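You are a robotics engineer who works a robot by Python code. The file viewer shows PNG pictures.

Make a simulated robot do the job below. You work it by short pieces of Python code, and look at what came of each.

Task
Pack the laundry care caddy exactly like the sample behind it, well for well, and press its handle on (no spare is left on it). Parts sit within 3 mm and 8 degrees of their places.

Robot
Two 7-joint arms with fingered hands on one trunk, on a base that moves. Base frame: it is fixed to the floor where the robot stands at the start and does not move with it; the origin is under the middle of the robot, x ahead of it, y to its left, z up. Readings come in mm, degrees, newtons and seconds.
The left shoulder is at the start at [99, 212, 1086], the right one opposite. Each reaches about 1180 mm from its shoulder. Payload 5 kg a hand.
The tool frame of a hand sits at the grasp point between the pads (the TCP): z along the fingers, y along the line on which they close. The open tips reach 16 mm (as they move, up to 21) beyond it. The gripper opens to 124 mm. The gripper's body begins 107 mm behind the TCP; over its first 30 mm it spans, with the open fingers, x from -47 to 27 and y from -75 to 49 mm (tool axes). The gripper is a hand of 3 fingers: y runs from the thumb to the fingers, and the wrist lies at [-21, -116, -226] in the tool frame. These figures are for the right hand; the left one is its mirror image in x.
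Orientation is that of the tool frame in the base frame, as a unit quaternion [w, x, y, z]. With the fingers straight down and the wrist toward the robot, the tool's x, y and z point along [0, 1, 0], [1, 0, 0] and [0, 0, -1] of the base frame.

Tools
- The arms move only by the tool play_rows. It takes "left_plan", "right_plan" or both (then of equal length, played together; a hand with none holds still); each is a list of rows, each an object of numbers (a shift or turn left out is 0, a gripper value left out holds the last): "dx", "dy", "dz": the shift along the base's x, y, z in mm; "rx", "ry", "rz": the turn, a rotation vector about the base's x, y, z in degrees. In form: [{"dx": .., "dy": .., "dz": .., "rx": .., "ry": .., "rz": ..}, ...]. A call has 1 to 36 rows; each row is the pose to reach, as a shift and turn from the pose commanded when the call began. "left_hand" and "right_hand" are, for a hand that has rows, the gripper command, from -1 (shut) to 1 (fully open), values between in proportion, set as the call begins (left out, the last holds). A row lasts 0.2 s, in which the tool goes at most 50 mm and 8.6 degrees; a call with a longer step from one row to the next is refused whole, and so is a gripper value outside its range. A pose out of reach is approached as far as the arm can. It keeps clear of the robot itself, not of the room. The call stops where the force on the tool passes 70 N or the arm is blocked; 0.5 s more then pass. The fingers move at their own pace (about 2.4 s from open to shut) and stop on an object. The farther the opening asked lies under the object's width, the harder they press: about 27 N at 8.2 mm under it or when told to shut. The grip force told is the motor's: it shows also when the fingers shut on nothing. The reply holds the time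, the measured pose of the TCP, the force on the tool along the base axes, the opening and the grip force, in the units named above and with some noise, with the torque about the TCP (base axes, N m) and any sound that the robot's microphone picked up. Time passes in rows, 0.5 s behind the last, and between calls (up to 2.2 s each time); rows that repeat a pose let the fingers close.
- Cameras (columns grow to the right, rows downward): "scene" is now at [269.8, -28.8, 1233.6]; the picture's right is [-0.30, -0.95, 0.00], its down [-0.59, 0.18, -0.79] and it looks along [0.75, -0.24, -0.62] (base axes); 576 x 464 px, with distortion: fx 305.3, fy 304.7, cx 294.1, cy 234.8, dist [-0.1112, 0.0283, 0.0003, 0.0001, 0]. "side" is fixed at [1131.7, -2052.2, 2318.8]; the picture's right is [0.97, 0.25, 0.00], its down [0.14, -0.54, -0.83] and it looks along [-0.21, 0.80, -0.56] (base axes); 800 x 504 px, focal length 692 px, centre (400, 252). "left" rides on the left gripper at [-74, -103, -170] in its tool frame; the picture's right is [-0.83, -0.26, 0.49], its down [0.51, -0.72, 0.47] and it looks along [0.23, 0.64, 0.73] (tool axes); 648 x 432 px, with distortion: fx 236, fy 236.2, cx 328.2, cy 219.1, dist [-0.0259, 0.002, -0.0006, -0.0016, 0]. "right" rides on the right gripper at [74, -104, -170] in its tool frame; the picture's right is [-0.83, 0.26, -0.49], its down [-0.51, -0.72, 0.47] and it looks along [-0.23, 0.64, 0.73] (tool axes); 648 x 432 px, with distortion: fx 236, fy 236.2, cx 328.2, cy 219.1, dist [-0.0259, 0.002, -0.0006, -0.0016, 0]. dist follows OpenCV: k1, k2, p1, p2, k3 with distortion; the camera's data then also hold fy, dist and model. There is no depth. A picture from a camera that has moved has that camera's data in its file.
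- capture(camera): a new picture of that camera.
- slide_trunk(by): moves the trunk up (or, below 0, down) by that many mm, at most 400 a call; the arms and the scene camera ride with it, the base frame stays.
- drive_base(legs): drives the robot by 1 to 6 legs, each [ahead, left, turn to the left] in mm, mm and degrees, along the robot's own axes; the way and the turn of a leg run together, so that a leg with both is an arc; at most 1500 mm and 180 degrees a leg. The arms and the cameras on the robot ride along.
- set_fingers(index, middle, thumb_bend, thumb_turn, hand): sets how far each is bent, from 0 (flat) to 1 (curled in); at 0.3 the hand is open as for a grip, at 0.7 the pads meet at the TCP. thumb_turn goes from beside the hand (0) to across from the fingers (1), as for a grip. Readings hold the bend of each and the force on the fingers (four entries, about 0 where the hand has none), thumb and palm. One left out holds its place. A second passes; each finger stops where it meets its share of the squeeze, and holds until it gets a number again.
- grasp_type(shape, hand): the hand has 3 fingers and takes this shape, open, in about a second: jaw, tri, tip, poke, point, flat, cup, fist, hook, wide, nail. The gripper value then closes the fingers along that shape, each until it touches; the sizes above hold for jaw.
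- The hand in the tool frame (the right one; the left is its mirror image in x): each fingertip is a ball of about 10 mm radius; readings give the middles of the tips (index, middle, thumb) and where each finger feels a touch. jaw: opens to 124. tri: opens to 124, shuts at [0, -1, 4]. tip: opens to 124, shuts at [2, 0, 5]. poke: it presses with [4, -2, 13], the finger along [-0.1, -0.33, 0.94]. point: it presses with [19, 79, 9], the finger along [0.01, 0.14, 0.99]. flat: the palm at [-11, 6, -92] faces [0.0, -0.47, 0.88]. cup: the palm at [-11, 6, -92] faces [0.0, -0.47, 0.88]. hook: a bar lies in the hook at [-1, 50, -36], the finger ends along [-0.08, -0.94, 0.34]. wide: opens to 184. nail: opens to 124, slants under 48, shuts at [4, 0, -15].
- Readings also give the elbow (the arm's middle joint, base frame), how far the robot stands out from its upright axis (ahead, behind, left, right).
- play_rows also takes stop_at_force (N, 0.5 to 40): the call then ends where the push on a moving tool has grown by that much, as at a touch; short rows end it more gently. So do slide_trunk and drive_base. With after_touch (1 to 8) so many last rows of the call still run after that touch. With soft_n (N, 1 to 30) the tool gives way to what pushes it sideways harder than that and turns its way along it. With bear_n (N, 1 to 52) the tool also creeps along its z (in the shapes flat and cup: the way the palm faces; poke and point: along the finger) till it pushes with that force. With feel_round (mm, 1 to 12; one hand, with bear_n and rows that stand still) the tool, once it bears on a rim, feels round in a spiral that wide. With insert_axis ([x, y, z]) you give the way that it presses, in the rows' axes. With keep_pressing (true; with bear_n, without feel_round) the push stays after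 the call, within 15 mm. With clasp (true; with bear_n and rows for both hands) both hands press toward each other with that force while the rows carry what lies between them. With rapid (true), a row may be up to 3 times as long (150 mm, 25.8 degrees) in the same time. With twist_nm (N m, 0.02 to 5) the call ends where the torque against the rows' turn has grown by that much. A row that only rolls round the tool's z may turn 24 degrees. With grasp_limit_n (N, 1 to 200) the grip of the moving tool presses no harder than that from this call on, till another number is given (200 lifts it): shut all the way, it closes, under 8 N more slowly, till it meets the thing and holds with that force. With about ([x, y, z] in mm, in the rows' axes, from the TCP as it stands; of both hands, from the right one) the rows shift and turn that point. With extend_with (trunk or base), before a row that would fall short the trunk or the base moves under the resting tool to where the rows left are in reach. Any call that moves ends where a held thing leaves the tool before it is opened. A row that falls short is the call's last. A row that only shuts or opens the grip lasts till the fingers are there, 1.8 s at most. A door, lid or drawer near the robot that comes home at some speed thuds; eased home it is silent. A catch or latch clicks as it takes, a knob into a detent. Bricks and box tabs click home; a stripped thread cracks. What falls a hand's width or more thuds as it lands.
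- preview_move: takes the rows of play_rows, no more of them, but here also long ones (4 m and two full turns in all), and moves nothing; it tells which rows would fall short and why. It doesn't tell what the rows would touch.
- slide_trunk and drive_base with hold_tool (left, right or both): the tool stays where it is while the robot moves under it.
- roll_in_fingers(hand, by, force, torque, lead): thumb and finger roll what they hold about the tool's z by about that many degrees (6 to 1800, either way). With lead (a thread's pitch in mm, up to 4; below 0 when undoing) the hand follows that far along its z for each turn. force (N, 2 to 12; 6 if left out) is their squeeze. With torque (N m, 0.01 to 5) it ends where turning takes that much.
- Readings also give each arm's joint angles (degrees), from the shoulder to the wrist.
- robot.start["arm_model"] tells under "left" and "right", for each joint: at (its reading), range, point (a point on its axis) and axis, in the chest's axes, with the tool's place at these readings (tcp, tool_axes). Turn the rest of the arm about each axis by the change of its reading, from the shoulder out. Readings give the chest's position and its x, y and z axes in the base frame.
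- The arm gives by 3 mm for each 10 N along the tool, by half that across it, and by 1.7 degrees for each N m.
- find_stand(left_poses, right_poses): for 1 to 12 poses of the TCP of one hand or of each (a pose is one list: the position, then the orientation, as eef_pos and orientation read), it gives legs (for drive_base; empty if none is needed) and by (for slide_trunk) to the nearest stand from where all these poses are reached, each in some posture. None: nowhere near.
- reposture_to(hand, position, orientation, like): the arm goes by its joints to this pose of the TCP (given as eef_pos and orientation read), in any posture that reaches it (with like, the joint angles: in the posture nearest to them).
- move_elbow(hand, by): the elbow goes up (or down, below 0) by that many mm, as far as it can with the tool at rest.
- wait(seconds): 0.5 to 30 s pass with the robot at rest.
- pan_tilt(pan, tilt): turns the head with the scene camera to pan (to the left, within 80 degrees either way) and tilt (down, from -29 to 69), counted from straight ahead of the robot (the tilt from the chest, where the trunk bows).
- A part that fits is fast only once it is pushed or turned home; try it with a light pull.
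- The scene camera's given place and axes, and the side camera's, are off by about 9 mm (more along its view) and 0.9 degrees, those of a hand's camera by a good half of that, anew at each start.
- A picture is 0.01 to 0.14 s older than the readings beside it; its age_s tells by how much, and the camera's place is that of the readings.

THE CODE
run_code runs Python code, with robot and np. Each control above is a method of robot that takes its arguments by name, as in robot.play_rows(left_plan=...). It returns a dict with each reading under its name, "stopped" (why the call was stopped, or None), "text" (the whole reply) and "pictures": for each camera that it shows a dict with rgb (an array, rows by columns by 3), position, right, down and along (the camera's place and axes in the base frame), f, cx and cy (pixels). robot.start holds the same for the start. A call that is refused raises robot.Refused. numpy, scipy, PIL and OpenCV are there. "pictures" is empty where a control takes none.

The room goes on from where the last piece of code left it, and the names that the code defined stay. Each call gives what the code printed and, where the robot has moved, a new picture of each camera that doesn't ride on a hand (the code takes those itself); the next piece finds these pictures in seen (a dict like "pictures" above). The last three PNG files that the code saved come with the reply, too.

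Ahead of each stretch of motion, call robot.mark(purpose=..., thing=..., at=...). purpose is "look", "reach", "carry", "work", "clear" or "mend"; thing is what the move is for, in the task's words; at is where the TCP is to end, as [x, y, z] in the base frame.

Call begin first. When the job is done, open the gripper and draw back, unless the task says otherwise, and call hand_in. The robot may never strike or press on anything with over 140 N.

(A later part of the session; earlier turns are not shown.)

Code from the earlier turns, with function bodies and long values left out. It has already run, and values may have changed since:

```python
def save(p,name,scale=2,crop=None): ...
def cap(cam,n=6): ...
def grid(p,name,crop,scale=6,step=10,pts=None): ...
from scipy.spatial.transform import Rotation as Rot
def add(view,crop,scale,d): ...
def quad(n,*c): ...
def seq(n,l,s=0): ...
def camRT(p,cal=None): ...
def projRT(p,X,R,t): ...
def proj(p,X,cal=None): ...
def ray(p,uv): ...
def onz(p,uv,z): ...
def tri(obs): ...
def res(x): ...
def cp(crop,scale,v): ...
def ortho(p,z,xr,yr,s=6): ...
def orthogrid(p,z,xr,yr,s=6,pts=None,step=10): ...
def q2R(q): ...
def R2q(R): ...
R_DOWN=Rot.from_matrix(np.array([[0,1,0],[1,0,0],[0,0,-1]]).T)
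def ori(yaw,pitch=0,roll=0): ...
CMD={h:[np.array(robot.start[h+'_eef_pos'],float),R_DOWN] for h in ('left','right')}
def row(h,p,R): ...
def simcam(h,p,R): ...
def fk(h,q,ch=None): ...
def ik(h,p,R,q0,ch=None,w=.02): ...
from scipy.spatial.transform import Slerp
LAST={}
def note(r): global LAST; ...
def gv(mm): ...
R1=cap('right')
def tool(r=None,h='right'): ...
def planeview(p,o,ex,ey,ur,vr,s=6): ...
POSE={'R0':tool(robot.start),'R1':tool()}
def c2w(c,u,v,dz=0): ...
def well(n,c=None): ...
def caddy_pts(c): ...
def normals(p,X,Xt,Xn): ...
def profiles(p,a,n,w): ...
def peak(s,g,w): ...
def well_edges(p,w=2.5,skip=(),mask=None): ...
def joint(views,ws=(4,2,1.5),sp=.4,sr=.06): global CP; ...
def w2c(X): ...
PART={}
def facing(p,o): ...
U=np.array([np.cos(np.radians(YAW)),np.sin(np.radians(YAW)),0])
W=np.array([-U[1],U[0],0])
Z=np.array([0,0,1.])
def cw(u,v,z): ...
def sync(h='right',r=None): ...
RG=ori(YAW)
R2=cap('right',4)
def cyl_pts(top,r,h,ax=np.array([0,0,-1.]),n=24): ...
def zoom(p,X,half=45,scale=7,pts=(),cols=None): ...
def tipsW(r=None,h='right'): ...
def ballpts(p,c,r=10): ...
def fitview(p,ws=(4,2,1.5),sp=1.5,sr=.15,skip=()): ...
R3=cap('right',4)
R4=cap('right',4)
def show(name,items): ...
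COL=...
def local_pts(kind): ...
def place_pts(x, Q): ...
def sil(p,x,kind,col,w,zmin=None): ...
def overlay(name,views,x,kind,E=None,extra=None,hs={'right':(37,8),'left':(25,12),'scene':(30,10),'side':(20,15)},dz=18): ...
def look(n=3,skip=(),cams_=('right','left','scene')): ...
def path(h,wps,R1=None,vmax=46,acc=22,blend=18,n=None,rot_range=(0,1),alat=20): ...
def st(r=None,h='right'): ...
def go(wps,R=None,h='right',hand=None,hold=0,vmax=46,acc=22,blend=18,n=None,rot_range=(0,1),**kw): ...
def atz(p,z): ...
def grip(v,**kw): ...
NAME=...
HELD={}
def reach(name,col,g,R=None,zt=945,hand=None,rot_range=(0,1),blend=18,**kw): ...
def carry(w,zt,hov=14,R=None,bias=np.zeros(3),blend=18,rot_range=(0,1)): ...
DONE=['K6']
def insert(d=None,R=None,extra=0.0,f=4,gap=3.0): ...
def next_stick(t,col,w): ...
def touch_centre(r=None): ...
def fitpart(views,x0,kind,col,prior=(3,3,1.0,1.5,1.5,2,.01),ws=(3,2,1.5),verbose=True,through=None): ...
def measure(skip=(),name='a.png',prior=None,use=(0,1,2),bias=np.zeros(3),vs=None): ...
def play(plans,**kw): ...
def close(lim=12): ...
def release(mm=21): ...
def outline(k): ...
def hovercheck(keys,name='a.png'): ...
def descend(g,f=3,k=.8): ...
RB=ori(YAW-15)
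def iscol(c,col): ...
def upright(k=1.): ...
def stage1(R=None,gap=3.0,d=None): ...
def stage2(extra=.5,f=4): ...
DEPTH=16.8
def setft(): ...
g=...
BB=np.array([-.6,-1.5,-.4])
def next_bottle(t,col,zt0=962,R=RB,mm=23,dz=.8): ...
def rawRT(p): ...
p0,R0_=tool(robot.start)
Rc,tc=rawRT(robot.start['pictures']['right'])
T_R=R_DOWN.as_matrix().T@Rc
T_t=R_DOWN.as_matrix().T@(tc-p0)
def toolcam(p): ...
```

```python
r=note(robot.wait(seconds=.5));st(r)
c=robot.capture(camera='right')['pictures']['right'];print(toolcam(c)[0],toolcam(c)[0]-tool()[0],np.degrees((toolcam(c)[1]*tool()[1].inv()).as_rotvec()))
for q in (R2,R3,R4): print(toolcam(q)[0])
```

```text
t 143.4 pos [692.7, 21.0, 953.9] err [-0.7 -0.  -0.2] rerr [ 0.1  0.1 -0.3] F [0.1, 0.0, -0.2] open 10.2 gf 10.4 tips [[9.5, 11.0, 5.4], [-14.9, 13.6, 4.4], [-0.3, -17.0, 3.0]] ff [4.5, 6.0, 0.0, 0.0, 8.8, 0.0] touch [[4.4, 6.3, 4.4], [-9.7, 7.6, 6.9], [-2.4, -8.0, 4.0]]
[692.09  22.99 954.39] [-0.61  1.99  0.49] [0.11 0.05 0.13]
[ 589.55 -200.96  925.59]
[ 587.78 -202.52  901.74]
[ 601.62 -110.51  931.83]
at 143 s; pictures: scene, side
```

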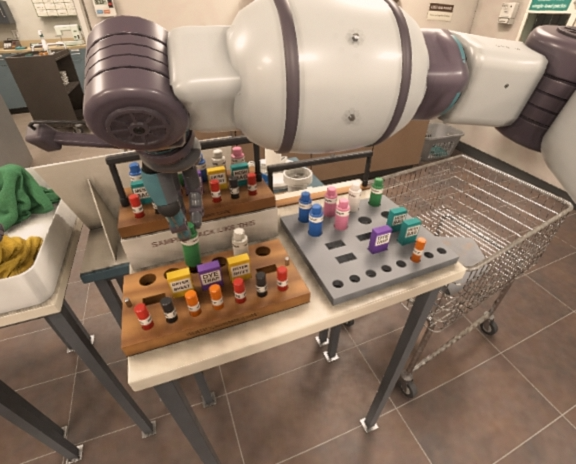

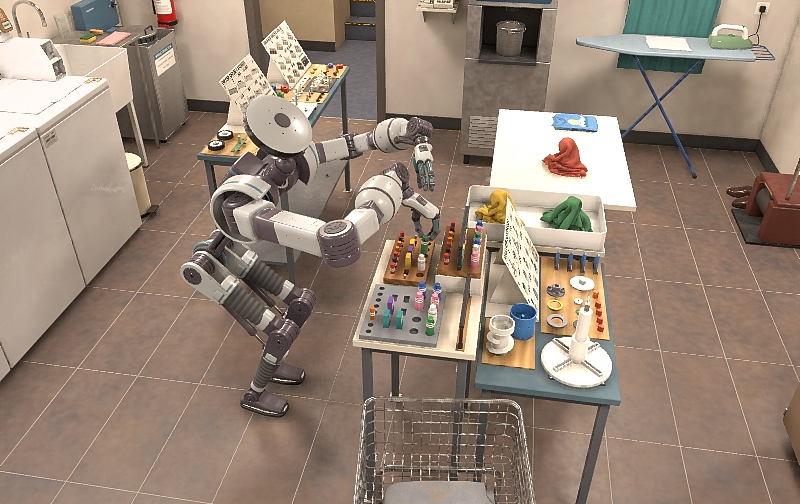

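```python
T_t=T_t+RG.inv().apply([-.45,1.25,-.2]);print(T_t)
tool_read=tool
def tool(r=None,h='right'):
    if r is not None or h!='right': return tool_read(r,h)
    return toolcam(robot.capture(camera='right')['pictures']['right'])
print(tool()[0]-CMD['right'][0],np.degrees((tool()[1]*CMD['right'][1].inv()).as_rotvec()))
CMD['right'][0]=tool()[0]
HELD['foot']=tool()[1].inv().apply(HELD['x'][:3]-tool()[0])
measure(prior=(2,2,.8,6,6,.01,.02))
def put(R=None,extra=.5,f=4,d=None):
    """one flowing move: centre and straighten above the rim, then down into the well"""
    p0,R0_=tool();w=well(HELD['well']);foot=HELD['x'][:3] if d is None else w-d
    ft=R0_.inv().apply(foot-p0);c,Rc=CMD['right'][0].copy(),CMD['right'][1];R=R if R is not None else Rc
    sl=Slerp([0,1],Rot.concatenate([Rc,R]));h0=foot[2]-w[2]
    n1=max(2,int(np.ceil((h0-4)/4.5)));pl=[]
    for k in range(1,n1+1):
        s=k/n1;s2=min(1,s*1.25);Rk=sl(s2);fk_=np.r_[foot[:2]+(w-foot)[:2]*s2,foot[2]+(w[2]+4-foot[2])*s]
        pl.append((c+fk_-(Rk*Rc.inv()*R0_).apply(ft)-p0,Rk))
    a=pl[-1][0];D=4+DEPTH+extra
    for s in (2.5,6.5,11.5,16.5,D-1.8,D): pl.append((a-Z*s,R))
    r=play({'right':pl},stop_at_force=f);st(r)
    p,Rn=tool();dep=w[2]-(p+Rn.apply(ft))[2];ok=dep>DEPTH-2.5
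    print('SEATED' if ok else 'NOT SEATED','depth',round(dep,1),'track',np.round(p-CMD['right'][0],1))
    if r['stopped']: CMD['right'][0][2]=p[2]
    if ok: DONE.append(HELD['well'])
    return ok
def release(mm=21):
    robot.mark(purpose='clear',thing=NAME[HELD['col']],at=CMD['right'][0].tolist());r=grip(gv(mm))
    CMD['right'][0]=tool()[0];return r
```

```text
[  74.79 -103.44 -169.8 ]
[-1.17  0.65  0.49] [ 0.2   0.13 -0.15]
views [(103, 0.46), (89, 0.81), (99, 0.46)]
touch centre [-3.19  1.14  5.1 ]
fit [689.49  21.05 879.98   2.93   3.75   5.27   0.99] n [47, 58, 56] rms 1.0
to well u,v,z [  2.67  -2.07 -16.18] foot in tool [-1.3  -2.35 74.62] expected [-2.57 -2.41 74.8 ]
at 143 s; pictures: a.png
```

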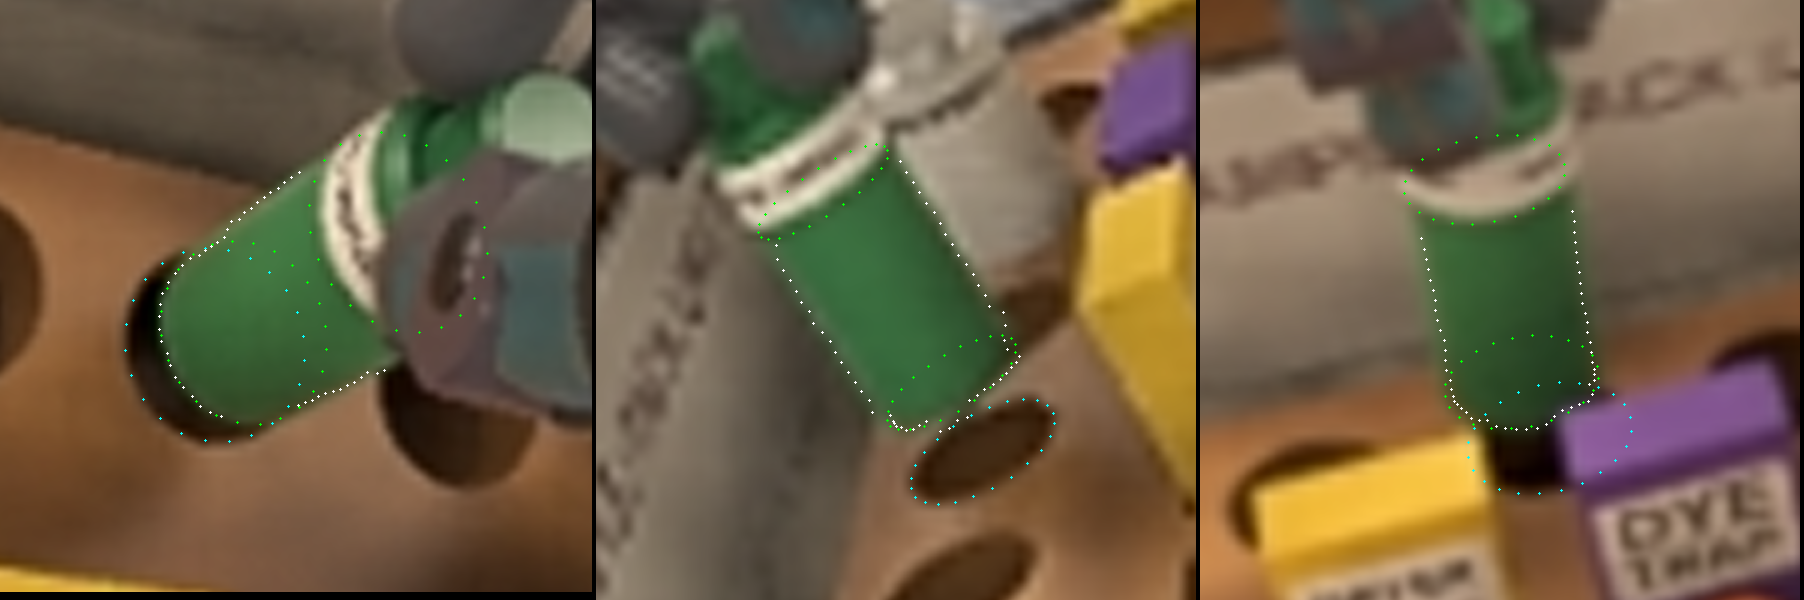

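```python
if put(upright(.85)):
    release(23)
    g=PART['teaB']['top']+.1*U+3.3*W-1.5*Z
    reach('teaB','tea',g+22*Z,zt=958,hand=gv(19.5),blend=14,rot_range=(.15,.8))
    print('cam err',tool()[0]-CMD['right'][0])
    vs=hovercheck(['teaB','teaF','greenB','purF'])
```

```text
t 145.5 pos [692.1, 22.4, 922.9] err [ 1.2 -0.7  1.9] rerr [ 0.2 -0.3 -0.4] F [0.2, 1.2, 2.2] open 10.1 gf 11.5 tips [[9.5, 11.0, 5.4], [-15.8, 13.0, 3.6], [-0.3, -17.0, 3.0]] ff [4.2, 5.7, 0.1, 0.1, 9.3, 0.0] touch [[3.9, 6.4, 4.5], [-9.8, 8.1, 7.1], [-2.3, -9.4, 4.7]]
SEATED depth 15.3 track [ 0.1 -1.4  2. ]
t 146.7 pos [691.5, 22.2, 921.2] err [ 0.6 -0.9  0.2] rerr [ 0.1 -0.  -0.3] F [0.3, -0.6, 0.6] open 24.2 gf 0.1 tips [[8.8, 20.6, 4.9], [-15.3, 20.7, 4.9], [-1.0, -23.0, 2.6]] ff [0.0, 0.1, 0.0, 0.0, 0.0, 0.0] touch None
t 150.0 pos [702.4, -380.6, 925.1] err [-0.4 -1.6 -0.4] rerr [-0.   0.2 -0.2] F [0.5, -0.7, 0.9] open 18.9 gf 0.1 tips [[7.8, 19.9, 5.6], [-16.1, 18.4, 5.4], [-0.5, -20.9, 4.2]] ff [0.1, 0.0, 0.0, 0.0, 0.0, 0.0] touch None
cam err [-1.15 -1.44  0.98]
views [(26, 0.46), (94, 0.55), (103, 0.51)]
at 150 s; pictures: scene, side, a.png
```

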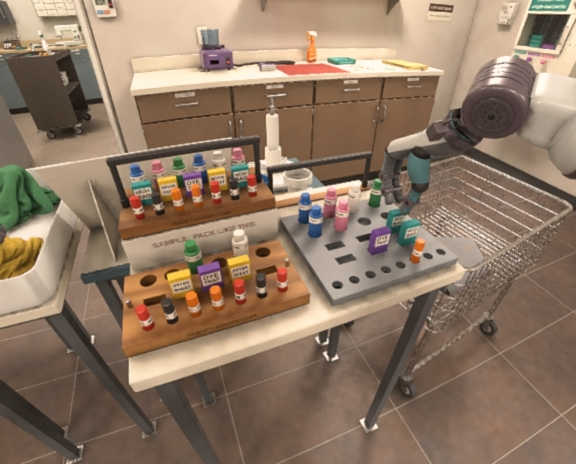

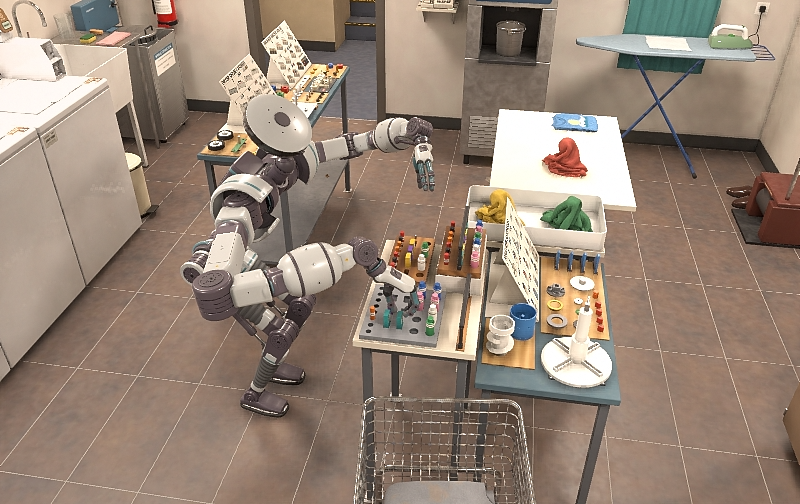

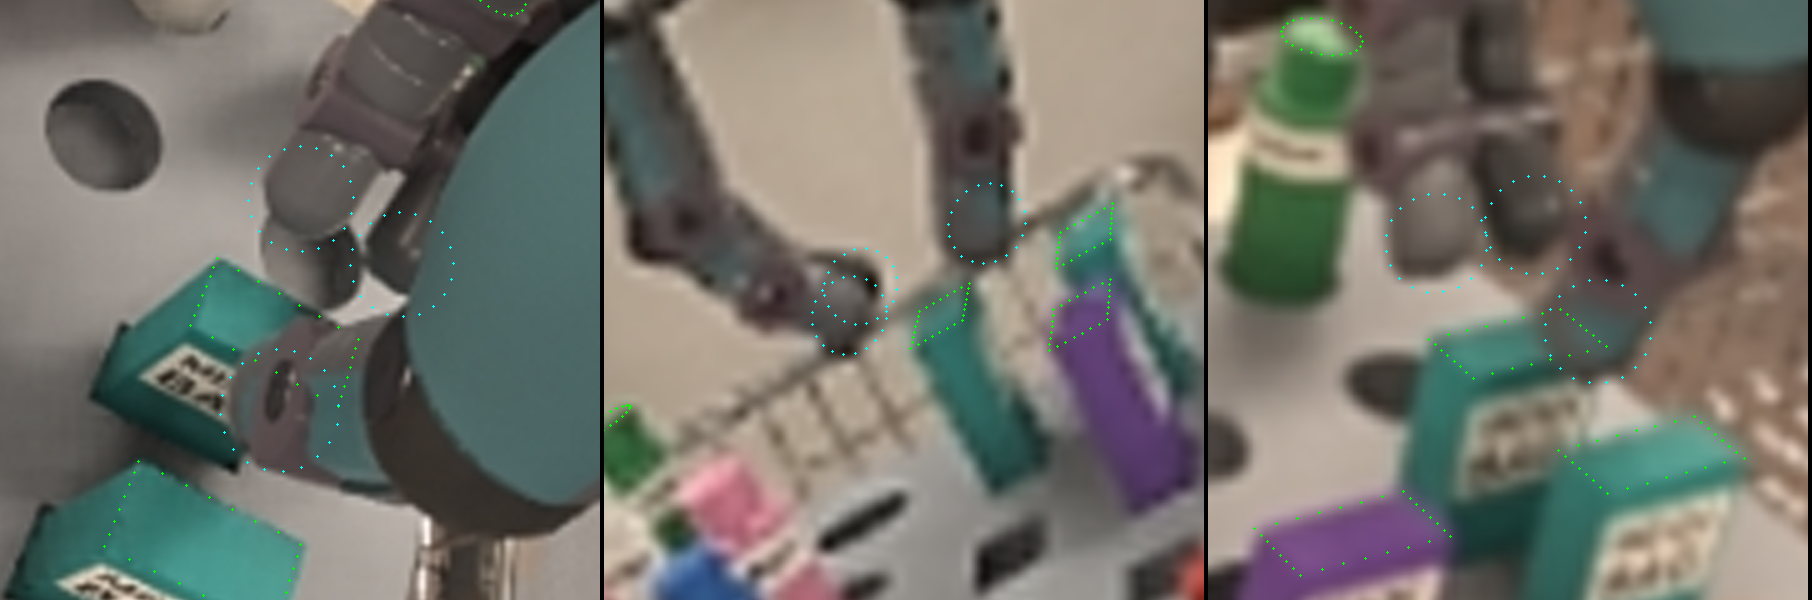

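```python
def release(mm=21):
    robot.mark(purpose='clear',thing=NAME[HELD['col']],at=CMD['right'][0].tolist());r=grip(gv(mm))
    e=(tool()[0][2]+r['right_eef_pos'][2])/2-CMD['right'][0][2]
    if abs(e)>1.2: CMD['right'][0][2]+=e
    return r
descend(g,k=.7)
print('cam',tool()[0]-g)
close()
BB=np.array([-.6,-1.2,-.6])
carry('X4',977,bias=BB,blend=14)
measure(bias=BB)
```

```text
t 151.6 pos [703.0, -379.5, 901.7] err [-0.6 -1.5 -0.8] rerr [-0.   0.2 -0.2] F [0.2, 0.1, 0.5] open 18.9 gf 0.1 tips [[7.8, 19.9, 5.6], [-16.1, 18.4, 5.4], [-0.5, -20.9, 4.2]] ff [0.0, 0.0, 0.0, 0.0, 0.0, 0.1] touch None
cam [ 1.07 -0.52 -1.87]
t 152.8 pos [703.1, -379.5, 901.9] err [-0.5 -1.5 -0.6] rerr [-0.   0.2 -0.2] F [0.1, -0.8, -0.1] open 13.3 gf 12.0 tips [[7.7, 16.5, 5.2], [-15.7, 16.8, 5.7], [0.3, -15.1, 3.8]] ff [7.0, 3.7, 0.0, 0.0, 10.7, 0.1] touch [[8.6, 8.5, 3.8], [-15.2, 9.1, 3.6], [-0.2, -7.0, 3.6]]
part in tool [-2.71 -0.83 55.59]
t 156.1 pos [653.6, -97.4, 932.7] err [-0.9 -1.8 -0.1] rerr [-0.2  0.2 -0.4] F [0.0, 0.3, -0.7] open 12.9 gf 11.8 tips [[7.7, 16.5, 5.2], [-15.7, 16.8, 5.7], [0.3, -15.1, 3.8]] ff [6.9, 3.4, 0.0, 0.1, 10.5, 0.0] touch [[8.5, 8.4, 4.3], [-15.1, 9.1, 4.6], [0.3, -8.1, 4.3]]
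views [(94, 0.45), (80, 0.69), (59, 0.64)]
fit [ 652.15 -100.39  877.39   -0.91    4.59    3.98    1.  ] n [69, 17, 40] rms 0.68
to well u,v,z [  0.74   1.24 -13.6 ] foot in tool [-3.56 -1.86 55.73] expected [-2.71 -0.83 55.59]
at 156 s; pictures: scene, side, a.png
```

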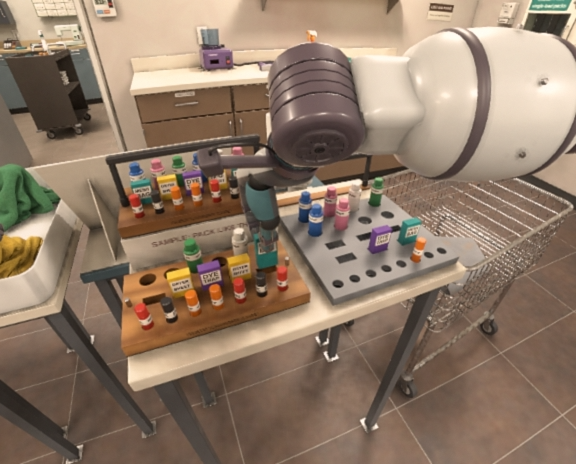

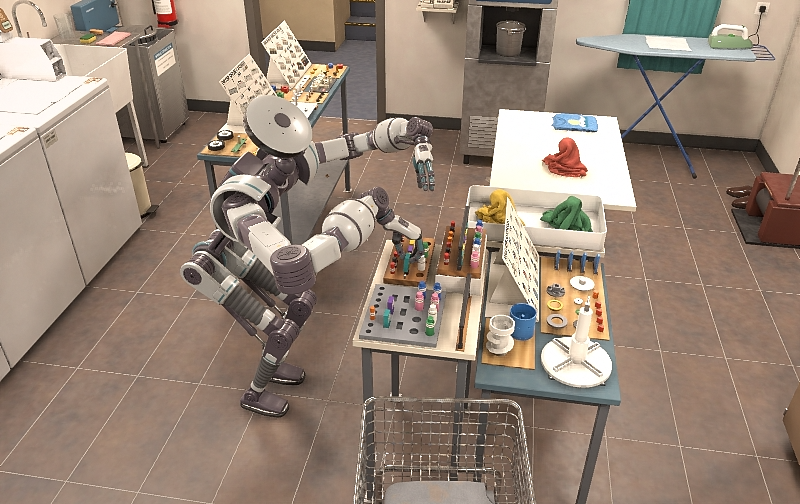

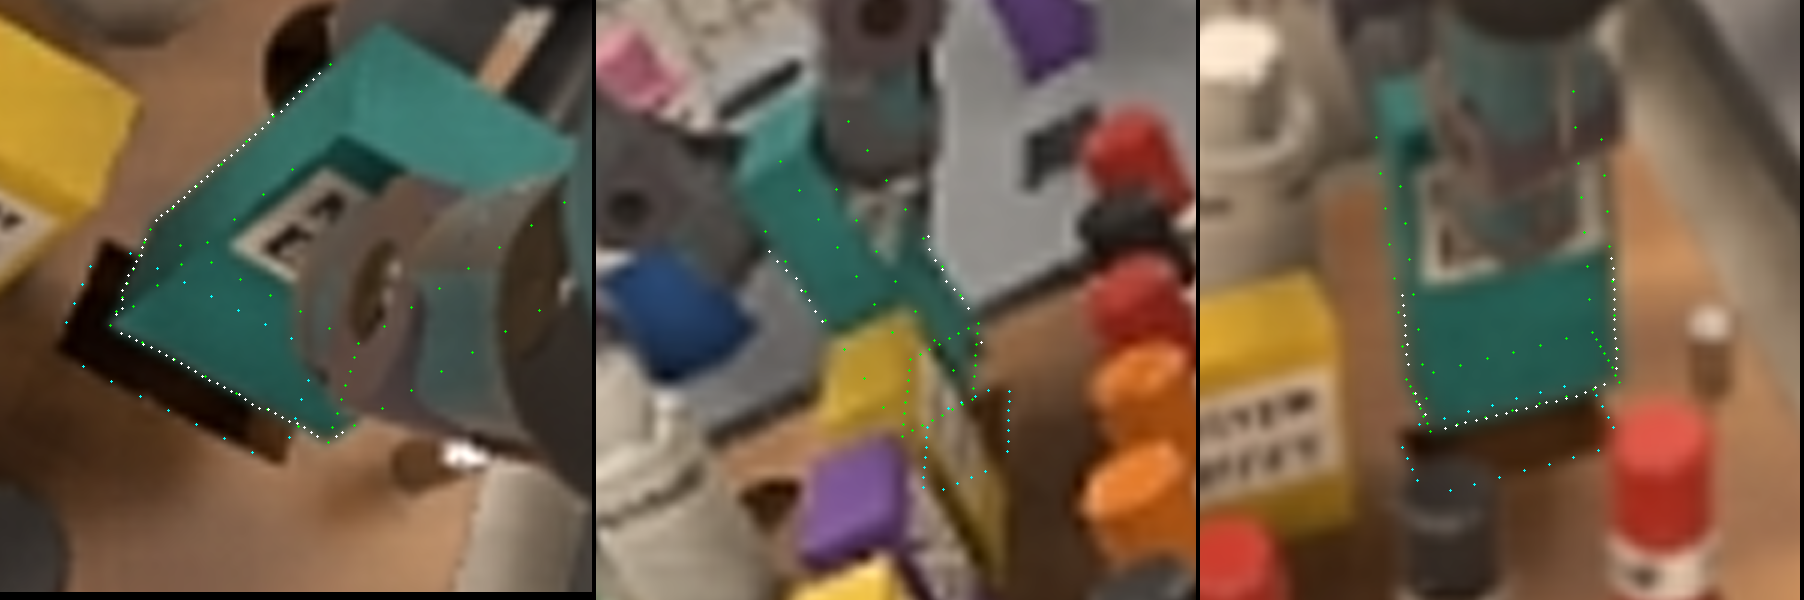

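```python
if put(upright(.7),extra=.8):
    release(22)
    CMD['right'][0]=CMD['right'][0]+[-.4,-1.1,0]
    reach('teaF','tea',PART['teaF']['top']+3.3*W-1.8*Z,zt=948,blend=14,rot_range=(.15,.8))
    close()
    BB=np.array([-.6,-1.4,-.4])
    carry('X0',977,bias=BB,blend=14)
    measure(bias=BB)
```

```text
t 158.3 pos [653.0, -95.6, 901.8] err [ 1.1 -0.7  0.2] rerr [-0.1  0.1  0. ] F [-0.9, -0.2, -0.1] open 12.8 gf 11.9 tips [[7.7, 16.5, 5.2], [-15.6, 16.5, 3.3], [0.3, -15.1, 3.8]] ff [6.7, 4.5, 0.0, 0.1, 12.4, 0.0] touch [[7.8, 9.5, 4.7], [-16.0, 7.8, 2.7], [0.4, -7.4, 4.0]]
SEATED depth 18.4 track [-0.  -0.4 -0.5]
t 159.8 pos [653.3, -95.6, 901.6] err [ 1.4 -0.7 -0. ] rerr [-0. -0.  0.] F [-0.3, 0.2, 0.4] open 21.8 gf 0.2 tips [[8.3, 19.5, 4.7], [-15.5, 21.2, 3.7], [-0.2, -20.2, 3.5]] ff [0.0, 0.0, 0.0, 0.0, 0.1, 0.0] touch None
t 162.8 pos [661.4, -382.9, 903.6] err [ 0.3 -0.2  0.4] rerr [ 0.  -0.2  0.2] F [-0.2, -0.3, -1.0] open 22.0 gf 0.0 tips [[9.0, 19.9, 5.0], [-15.5, 21.2, 3.7], [-0.2, -20.2, 3.5]] ff [0.0, 0.1, 0.0, 0.0, 0.0, 0.1] touch None
t 164.1 pos [661.4, -382.7, 903.7] err [0.3 0.  0.5] rerr [ 0.  -0.2  0.2] F [-0.4, -0.4, 0.4] open 13.4 gf 11.9 tips [[8.3, 16.4, 5.1], [-15.7, 16.6, 3.8], [0.4, -16.0, 3.9]] ff [6.6, 3.2, 0.0, 0.0, 9.6, 0.0] touch [[7.8, 8.7, 4.3], [-16.0, 8.7, 4.0], [0.0, -7.8, 4.3]]
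part in tool [-3.79 -1.12 57.88]
t 167.9 pos [639.0, 92.2, 935.4] err [ 0.9 -0.2  0.1] rerr [-0.1  0.1 -0. ] F [-0.2, 1.7, 0.3] open 13.3 gf 12.1 tips [[9.2, 15.1, 4.5], [-15.6, 16.9, 4.2], [0.4, -16.0, 3.9]] ff [6.5, 3.5, 0.1, 0.0, 10.1, 0.0] touch [[8.5, 8.0, 4.2], [-15.8, 9.5, 3.5], [0.3, -7.3, 4.6]]
views [(34, 0.49), (42, 0.34), (29, 0.91)]
fit [637.2   88.26 878.22  -1.54   4.02   6.     0.99] n [67, 50, 49] rms 0.65
to well u,v,z [ -1.27  -0.31 -14.43] foot in tool [-4.1  -3.28 56.93] expected [-3.79 -1.12 57.88]
at 168 s; pictures: scene, side, a.png
```

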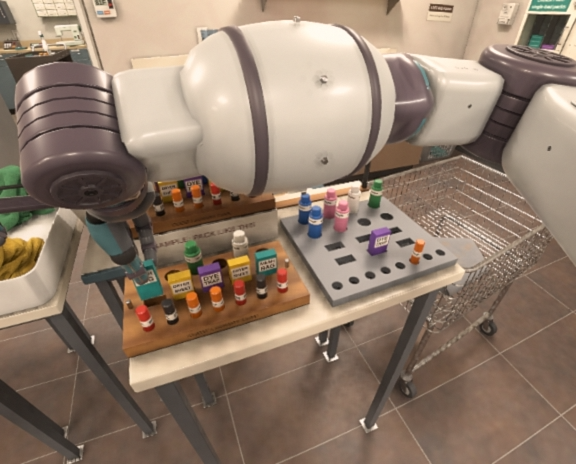

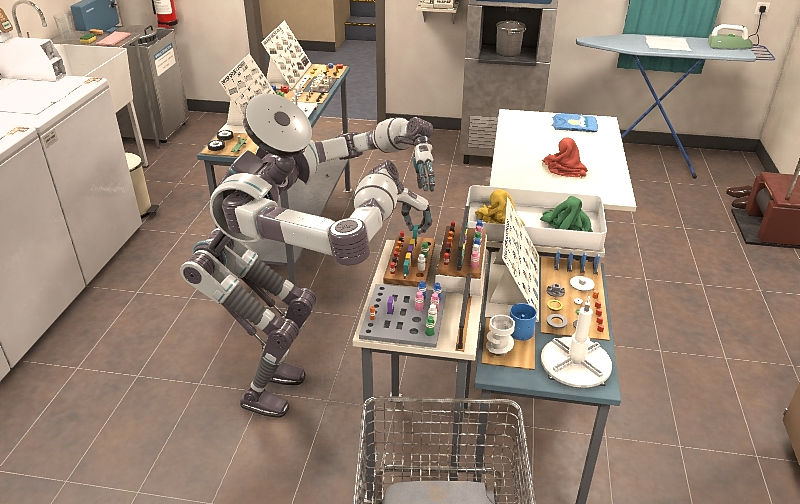

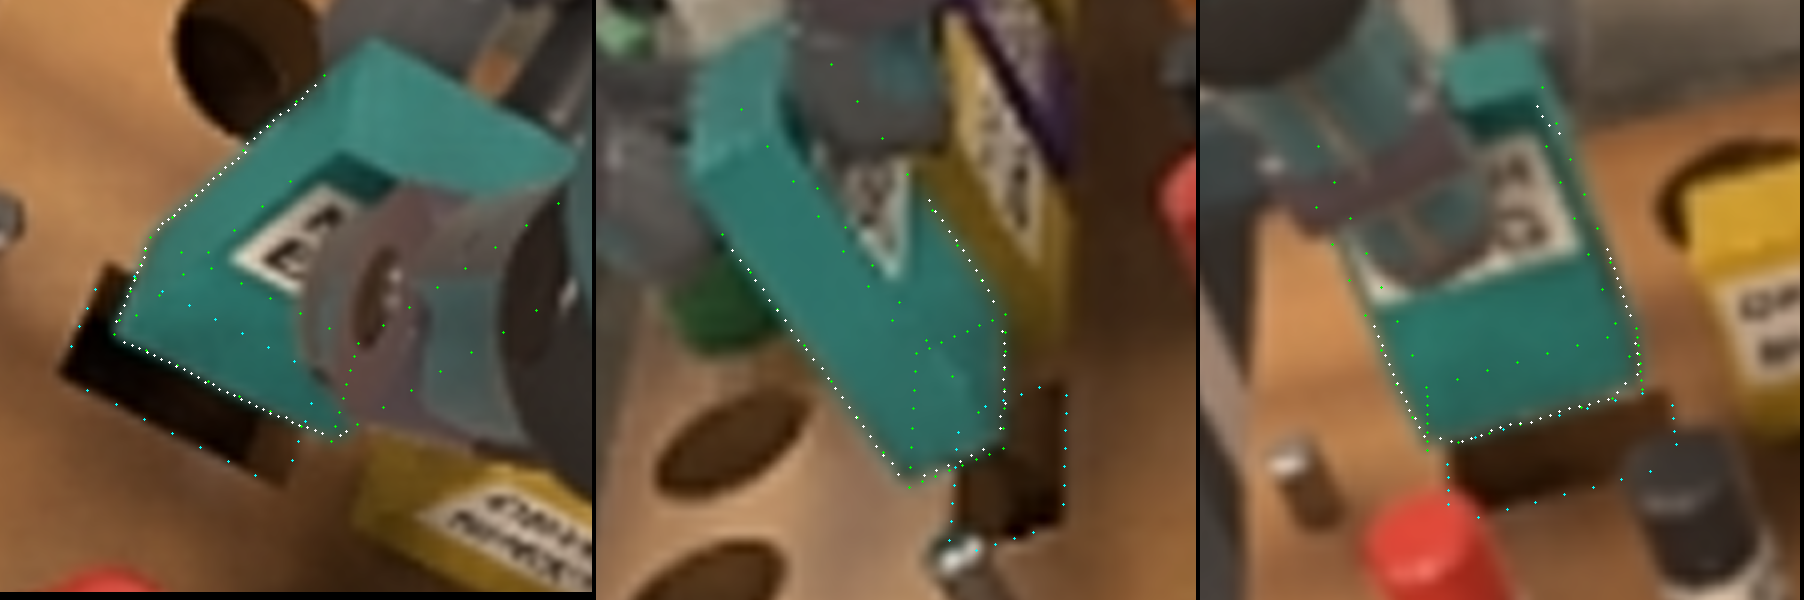

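```python
def next_bottle(t,col,zt0=962,R=RB,mm=23,dz=.9,via=None):
    g=PART[t]['top']-R.apply([-2.8,2.0,0])+dz*Z
    HELD.clear();HELD.update(name=t,col=col,kind='bottle')
    robot.mark(purpose='reach',thing=NAME[col],at=g.tolist());c=CMD['right'][0]
    go([atz(c,zt0)]+([atz(via,zt0)] if via is not None else [])+[atz(g,zt0),g],R,hand=gv(mm),blend=[16,40,16] if via is not None else 16,rot_range=(.15,.8))
    print('cam',tool()[0]-g);close()
BT=np.array([.3,-3.2,-.6])
if put(upright(.7),extra=.6):
    release(23)
    next_bottle('pinkF','pink')
    carry('B5',1008,bias=BT,hov=16,blend=14)
    measure(bias=BT,prior=(5,5,.8,6,6,.01,.02))
```

```text
t 170.0 pos [633.6, 91.4, 903.3] err [-0.5  0.5 -0.3] rerr [-0.2  0.2 -0.2] F [0.4, -0.4, 0.0] open 13.4 gf 11.8 tips [[9.2, 15.1, 4.5], [-15.6, 16.9, 4.2], [0.4, -16.0, 3.9]] ff [6.8, 3.5, 0.0, 0.0, 10.0, 0.0] touch [[8.9, 7.6, 4.2], [-16.3, 8.1, 4.3], [0.5, -6.7, 4.0]]
SEATED depth 17.9 track [-0.3  0.  -0.6]
t 171.5 pos [633.6, 91.4, 903.6] err [-0.5  0.5  0. ] rerr [-0.2  0.2 -0.2] F [-0.1, -0.1, -0.7] open 23.6 gf 0.0 tips [[9.0, 20.4, 5.4], [-15.9, 21.0, 4.4], [0.7, -21.7, 2.8]] ff [0.0, 0.0, 0.1, 0.0, 0.0, 0.0] touch None
t 174.9 pos [742.8, -274.8, 922.8] err [ 0.8 -0.1  0.7] rerr [-0.  0.  0.] F [0.3, 0.3, 0.4] open 24.2 gf 0.0 tips [[9.0, 20.4, 5.4], [-15.9, 21.0, 4.4], [0.7, -21.7, 2.8]] ff [0.0, 0.0, 0.0, 0.0, 0.0, 0.0] touch None
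cam [0.39 0.18 0.34]
t 176.2 pos [743.1, -275.6, 922.8] err [ 1.1 -0.9  0.7] rerr [-0.  0.  0.] F [0.4, -0.7, 0.4] open 10.8 gf 8.3 tips [[8.8, 11.8, 4.6], [-15.6, 14.2, 4.6], [0.5, -16.8, 3.5]] ff [4.7, 2.9, 0.0, 0.0, 6.4, 0.0] touch [[3.3, 7.1, 5.4], [-9.8, 10.9, 13.4], [-2.9, -8.8, 3.6]]
part in tool [-2.34  0.91 76.19]
t 179.0 pos [708.4, -101.7, 955.0] err [ 2.5 -0.3 -0.4] rerr [-0.  0.  0.] F [0.5, 0.1, -0.4] open 9.1 gf 11.6 tips [[8.8, 11.2, 5.1], [-14.8, 14.2, 4.6], [0.0, -15.6, 3.2]] ff [6.1, 4.6, 0.0, 0.0, 9.7, 0.1] touch [[3.5, 6.2, 5.6], [-10.0, 9.2, 6.9], [-2.6, -7.8, 3.5]]
views [(66, 0.48), (50, 0.41), (32, 0.77)]
touch centre [-4.65  1.42  5.33]
fit [ 703.73 -102.65  879.85    3.2     4.11    5.14    1.01] n [17, 24, 8] rms 0.87
to well u,v,z [ -0.43  -0.34 -16.06] foot in tool [-2.19 -2.63 75.27] expected [-2.34  0.91 76.19]
at 179 s; pictures: scene, side, a.png
```

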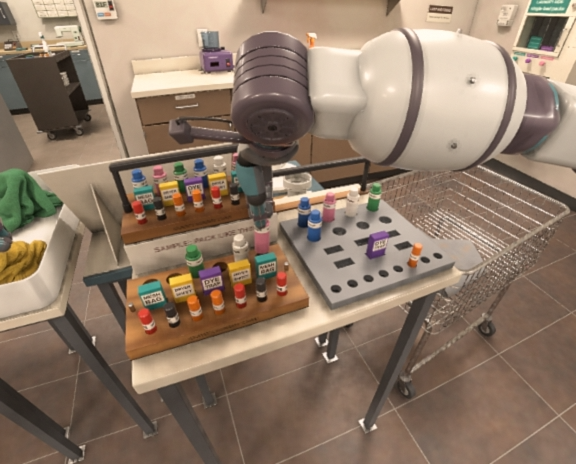

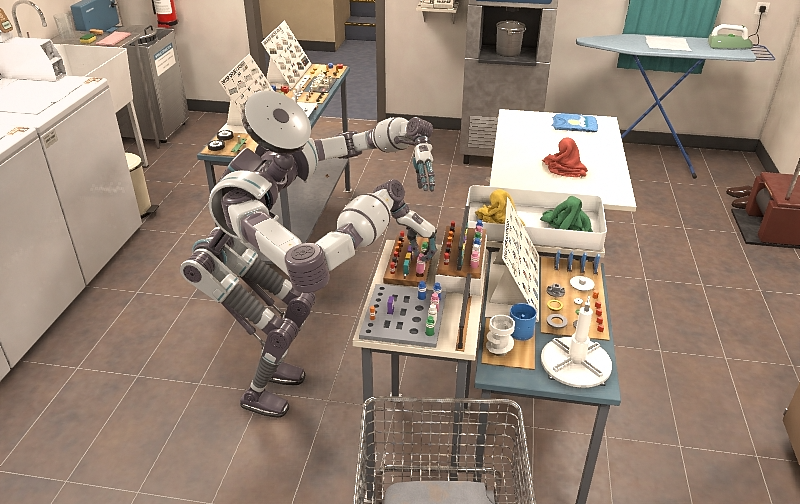

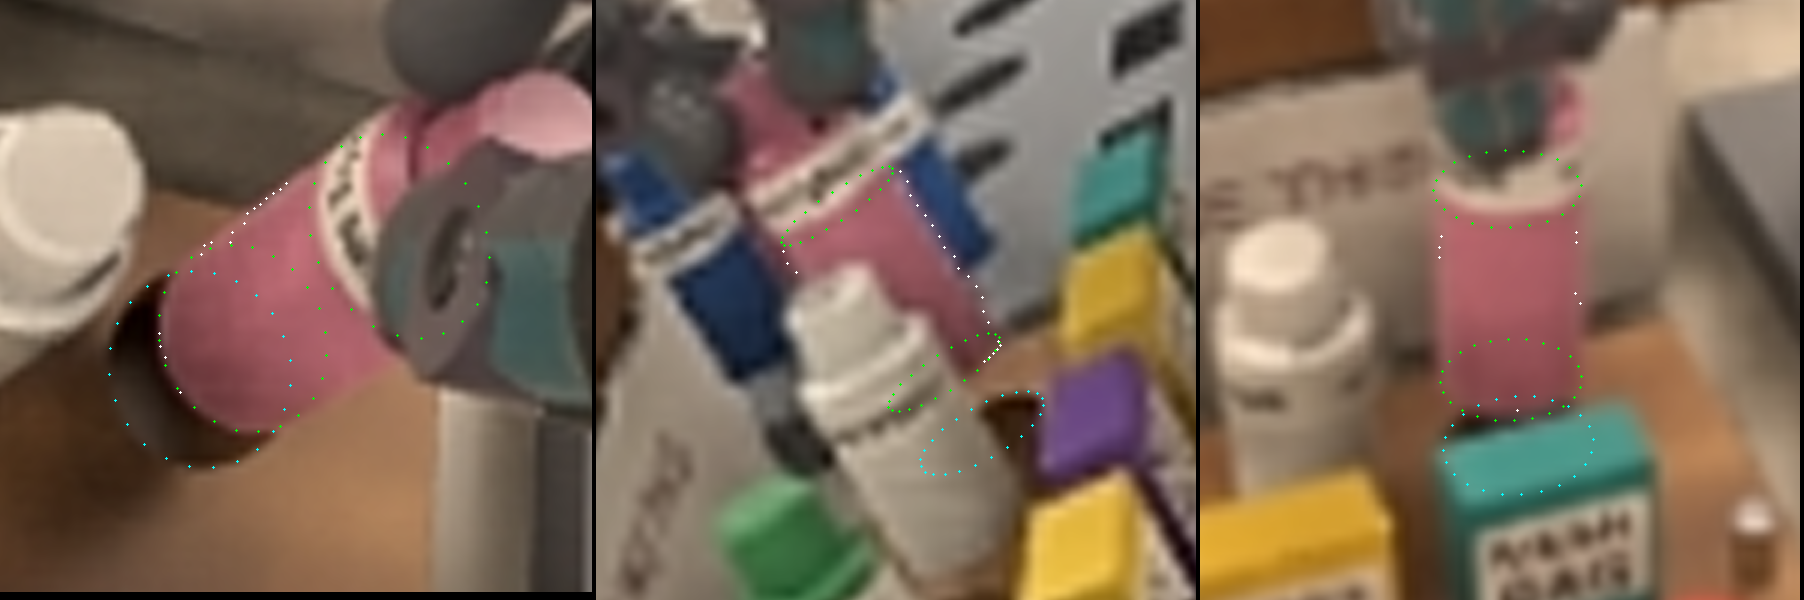

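```python
COL['pink']=((320,6),.25,55)
measure(bias=BT,prior=(5,5,.8,6,6,.01,.02),vs=HELD['vs']);print([q['adj'] for q in HELD['vs']],LAST['chest position'])
```

```text
touch centre [-4.65  1.42  5.33]
fit [ 704.16 -102.8   879.49    3.34    3.6     5.14    1.03] n [53, 29, 56] rms 0.81
to well u,v,z [ -0.84  -0.15 -15.7 ] foot in tool [-2.27 -2.19 75.63] expected [-2.34  0.91 76.19]
[array([ 0.07,  0.13, -0.99, -0.01, -0.  , -0.09]), array([-0.89, -0.05,  0.07, -0.13,  0.04,  0.03]), array([-0.39,  0.03,  0.41, -0.01, -0.02,  0.  ])] [79.0, -0.6, 1116.6]
at 179 s; pictures: a.png
```

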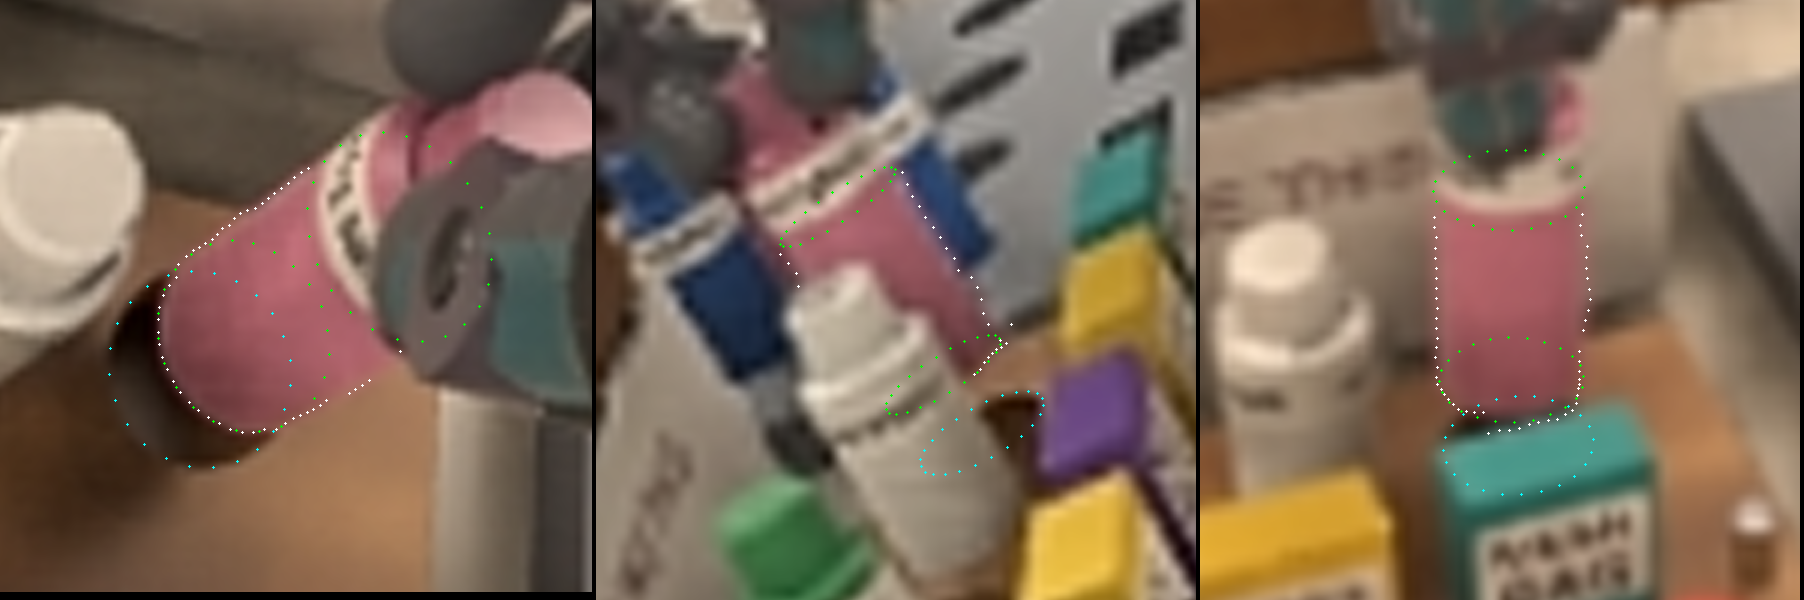

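```python
if put(upright(.85),extra=.5):
    release(23)
    next_bottle('blueF','blue')
    carry('B3',1008,bias=BT,hov=16,blend=14)
    measure(bias=BT,prior=(5,5,.8,6,6,.01,.02))
```

```text
t 181.2 pos [701.9, -97.8, 921.4] err [ 0.8  0.1 -0.8] rerr [-0.2  0.1  0.1] F [-0.9, 0.5, -0.9] open 9.5 gf 12.5 tips [[8.0, 11.0, 5.0], [-16.1, 14.1, 3.6], [0.0, -15.6, 3.2]] ff [7.6, 4.6, 0.1, 0.1, 9.7, 0.0] touch [[3.6, 6.2, 5.0], [-11.3, 7.7, 6.7], [-1.7, -7.1, 4.3]]
SEATED depth 17.0 track [ 0.1 -0.4  0. ]
t 182.6 pos [701.8, -97.8, 921.9] err [ 0.7  0.1 -0.3] rerr [-0.2  0.1  0.1] F [1.1, 0.8, -0.6] open 23.7 gf 0.1 tips [[9.8, 21.5, 5.2], [-15.3, 21.2, 4.3], [0.3, -21.8, 3.0]] ff [0.0, 0.1, 0.1, 0.0, 0.0, 0.0] touch None
t 184.8 pos [735.9, -214.5, 922.2] err [-0.7  0.8  0.1] rerr [-0.2 -0.1  0. ] F [0.3, -0.4, 0.0] open 23.7 gf 0.0 tips [[9.8, 21.5, 5.2], [-15.2, 20.9, 4.6], [0.3, -21.8, 3.0]] ff [0.0, 0.1, 0.0, 0.1, 0.0, 0.0] touch None
cam [0.35 0.35 0.51]
t 186.0 pos [736.0, -214.7, 922.4] err [-0.6  0.6  0.3] rerr [-0.3 -0.2  0. ] F [-0.1, -0.1, 1.3] open 11.4 gf 8.3 tips [[8.2, 12.8, 4.3], [-15.8, 15.7, 5.0], [-0.2, -15.7, 2.2]] ff [3.9, 4.5, 0.1, 0.0, 6.8, 0.0] touch [[3.6, 7.7, 3.4], [-9.4, 10.8, 12.6], [-1.7, -8.4, 4.1]]
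part in tool [-2.73  1.32 76.73]
t 189.0 pos [698.9, -19.2, 955.8] err [ 0.6  0.3 -0.1] rerr [-0.2 -0.1  0. ] F [-0.8, -0.3, -0.5] open 9.6 gf 8.3 tips [[9.1, 12.2, 4.9], [-15.9, 14.8, 4.9], [-0.2, -15.7, 2.2]] ff [3.9, 4.3, 0.1, 0.0, 6.6, 0.0] touch [[2.3, 7.7, 3.5], [-10.8, 9.2, 7.2], [-2.9, -8.1, 4.4]]
views [(47, 0.44), (43, 0.36), (24, 0.66)]
touch centre [-5.06  1.37  5.03]
fit [696.69 -21.76 881.2    3.02   3.74   5.01   0.98] n [55, 34, 56] rms 0.89
to well u,v,z [ -0.67   0.3  -17.41] foot in tool [-2.16 -2.39 75.22] expected [-2.73  1.32 76.73]
at 189 s; pictures: scene, side, a.png
```

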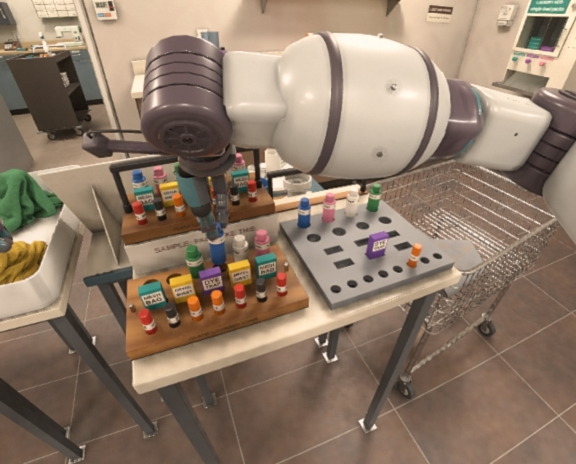

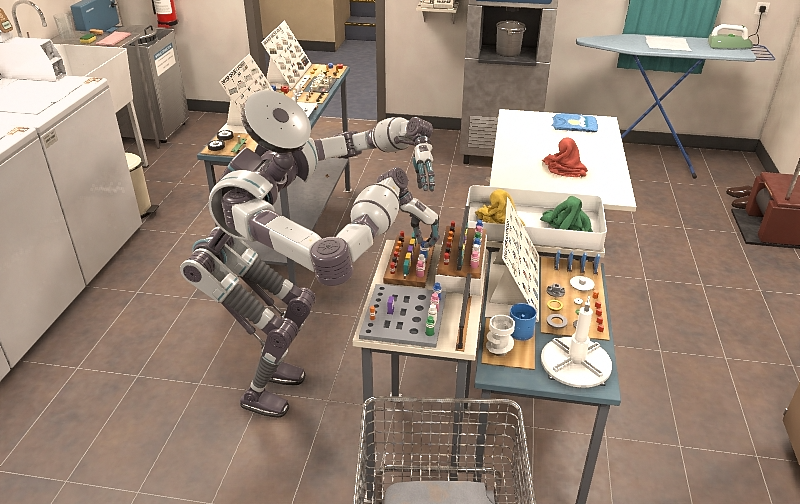

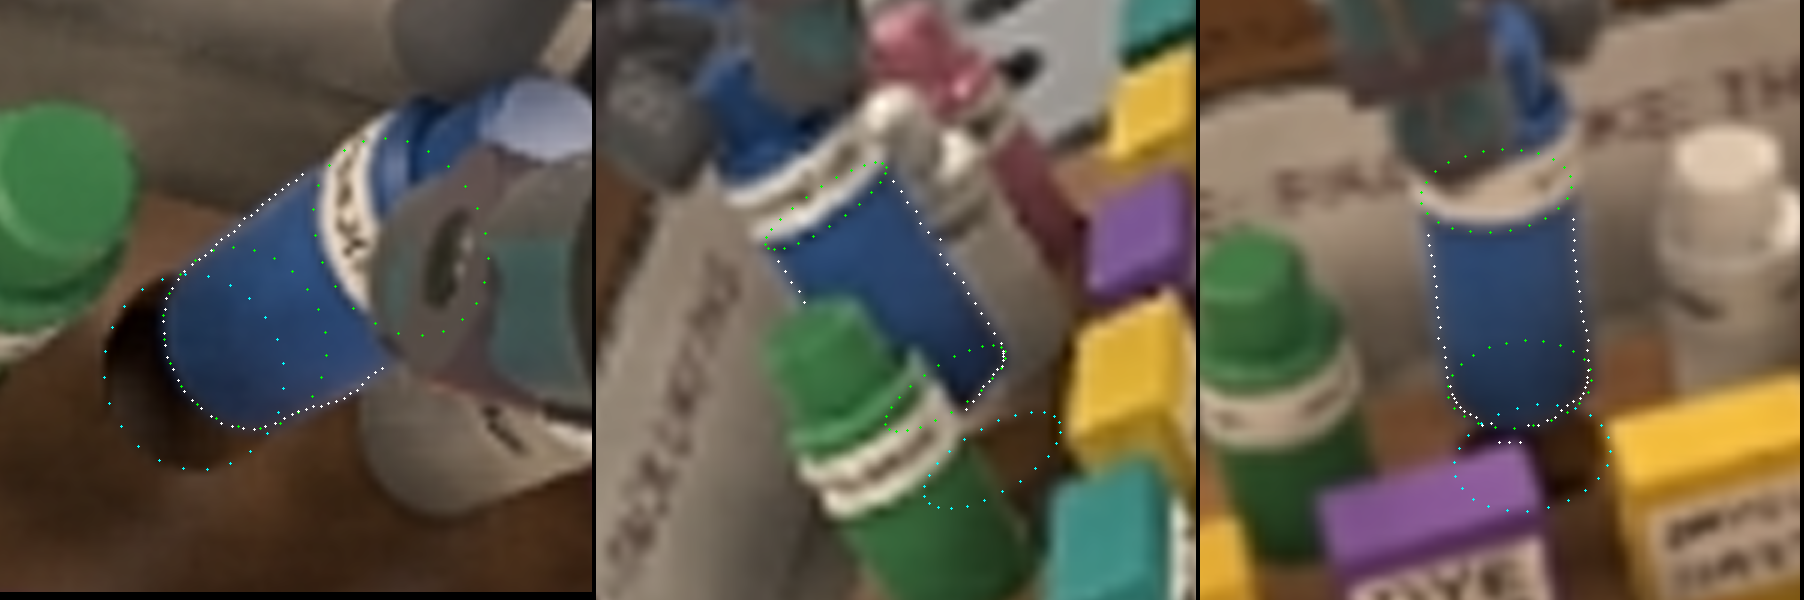

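```python
def carry(w,zt,hov=14,R=None,bias=np.zeros(3),blend=18,rot_range=(0,1),via=None):
    HELD['well']=w;R=R if R is not None else CMD['right'][1]
    t=well(w)+hov*Z-R.apply(HELD['foot']+bias);c=CMD['right'][0]
    robot.mark(purpose='carry',thing=NAME[HELD['col']],at=atz(t,HELD['zpick']).tolist())
    return go([atz(c,zt)]+([atz(via,zt)] if via is not None else [])+[atz(t,zt),t],R,blend=[blend,30,blend] if via is not None else blend,rot_range=rot_range)
BT=np.array([.5,-3.5,-1])
if put(upright(.85),extra=.5):
    release(23)
    next_bottle('pinkB','pink',via=cw(52,-175,0))
    carry('B1',1010,bias=BT,hov=16,blend=14,via=cw(55,-180,0))
    measure(bias=BT,prior=(5,5,.8,6,6,.01,.02))
```

```text
t 191.3 pos [694.2, -15.4, 922.4] err [0.8 0.5 1.3] rerr [-0.  -0.2 -0. ] F [0.0, 0.5, 2.3] open 9.0 gf 8.7 tips [[7.9, 13.3, 5.2], [-15.1, 15.6, 4.9], [-0.2, -15.7, 2.2]] ff [5.4, 7.3, 0.0, 0.1, 6.9, 0.0] touch [[2.1, 8.1, 4.2], [-9.4, 9.9, 9.0], [-3.2, -7.6, 3.8]]
SEATED depth 15.4 track [-0.5 -0.6  2.4]
t 192.5 pos [693.7, -15.5, 921.2] err [0.3 0.4 0.1] rerr [-0.  -0.2 -0. ] F [0.0, -0.2, 0.3] open 23.2 gf 0.0 tips [[7.9, 21.1, 4.9], [-15.6, 21.7, 4.3], [-0.3, -21.9, 3.7]] ff [0.0, 0.1, 0.0, 0.0, 0.0, 0.1] touch None
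t 195.3 pos [793.0, -270.4, 922.5] err [-0.2 -0.3  0.4] rerr [-0.2 -0.1 -0.3] F [1.2, 0.2, 0.2] open 23.1 gf 0.0 tips [[7.8, 20.5, 4.7], [-15.1, 21.5, 4.9], [-0.3, -22.6, 3.9]] ff [0.1, 0.0, 0.0, 0.0, 0.0, 0.0] touch None
cam [ 0.44 -0.82  0.6 ]
t 196.6 pos [793.8, -270.2, 923.8] err [ 0.6 -0.1  1.7] rerr [-0.3 -0.1 -0.3] F [1.1, -0.6, 3.1] open 8.2 gf 9.9 tips [[9.2, 15.1, 5.4], [-16.0, 14.0, 6.1], [-0.1, -14.8, 3.6]] ff [3.8, 6.5, 0.1, 0.0, 7.9, 0.0] touch [[2.4, 9.1, 5.3], [-9.8, 10.3, 15.2], [-0.3, -6.8, 3.2]]
part in tool [-1.97  1.9  77.1 ]
t 200.3 pos [690.4, 61.4, 955.6] err [-0.1  0.2 -0.3] rerr [ 0.2 -0.   0.2] F [0.3, -0.1, -0.8] open 9.0 gf 8.9 tips [[9.4, 15.3, 4.6], [-15.5, 13.7, 4.6], [-0.1, -14.8, 3.6]] ff [4.4, 5.5, 0.1, 0.1, 7.2, 0.1] touch [[3.7, 9.9, 4.3], [-9.9, 9.4, 7.5], [-1.7, -6.1, 4.3]]
views [(24, 0.35), (23, 0.43), (10, 0.67)]
touch centre [-2.86  3.2   5.37]
fit [690.68  61.81 881.21   4.22   2.98   5.56   1.03] n [58, 62, 53] rms 0.78
to well u,v,z [ -2.17  -1.65 -17.42] foot in tool [ 0.12 -0.12 74.69] expected [-1.97  1.9  77.1 ]
at 200 s; pictures: scene, side, a.png
```

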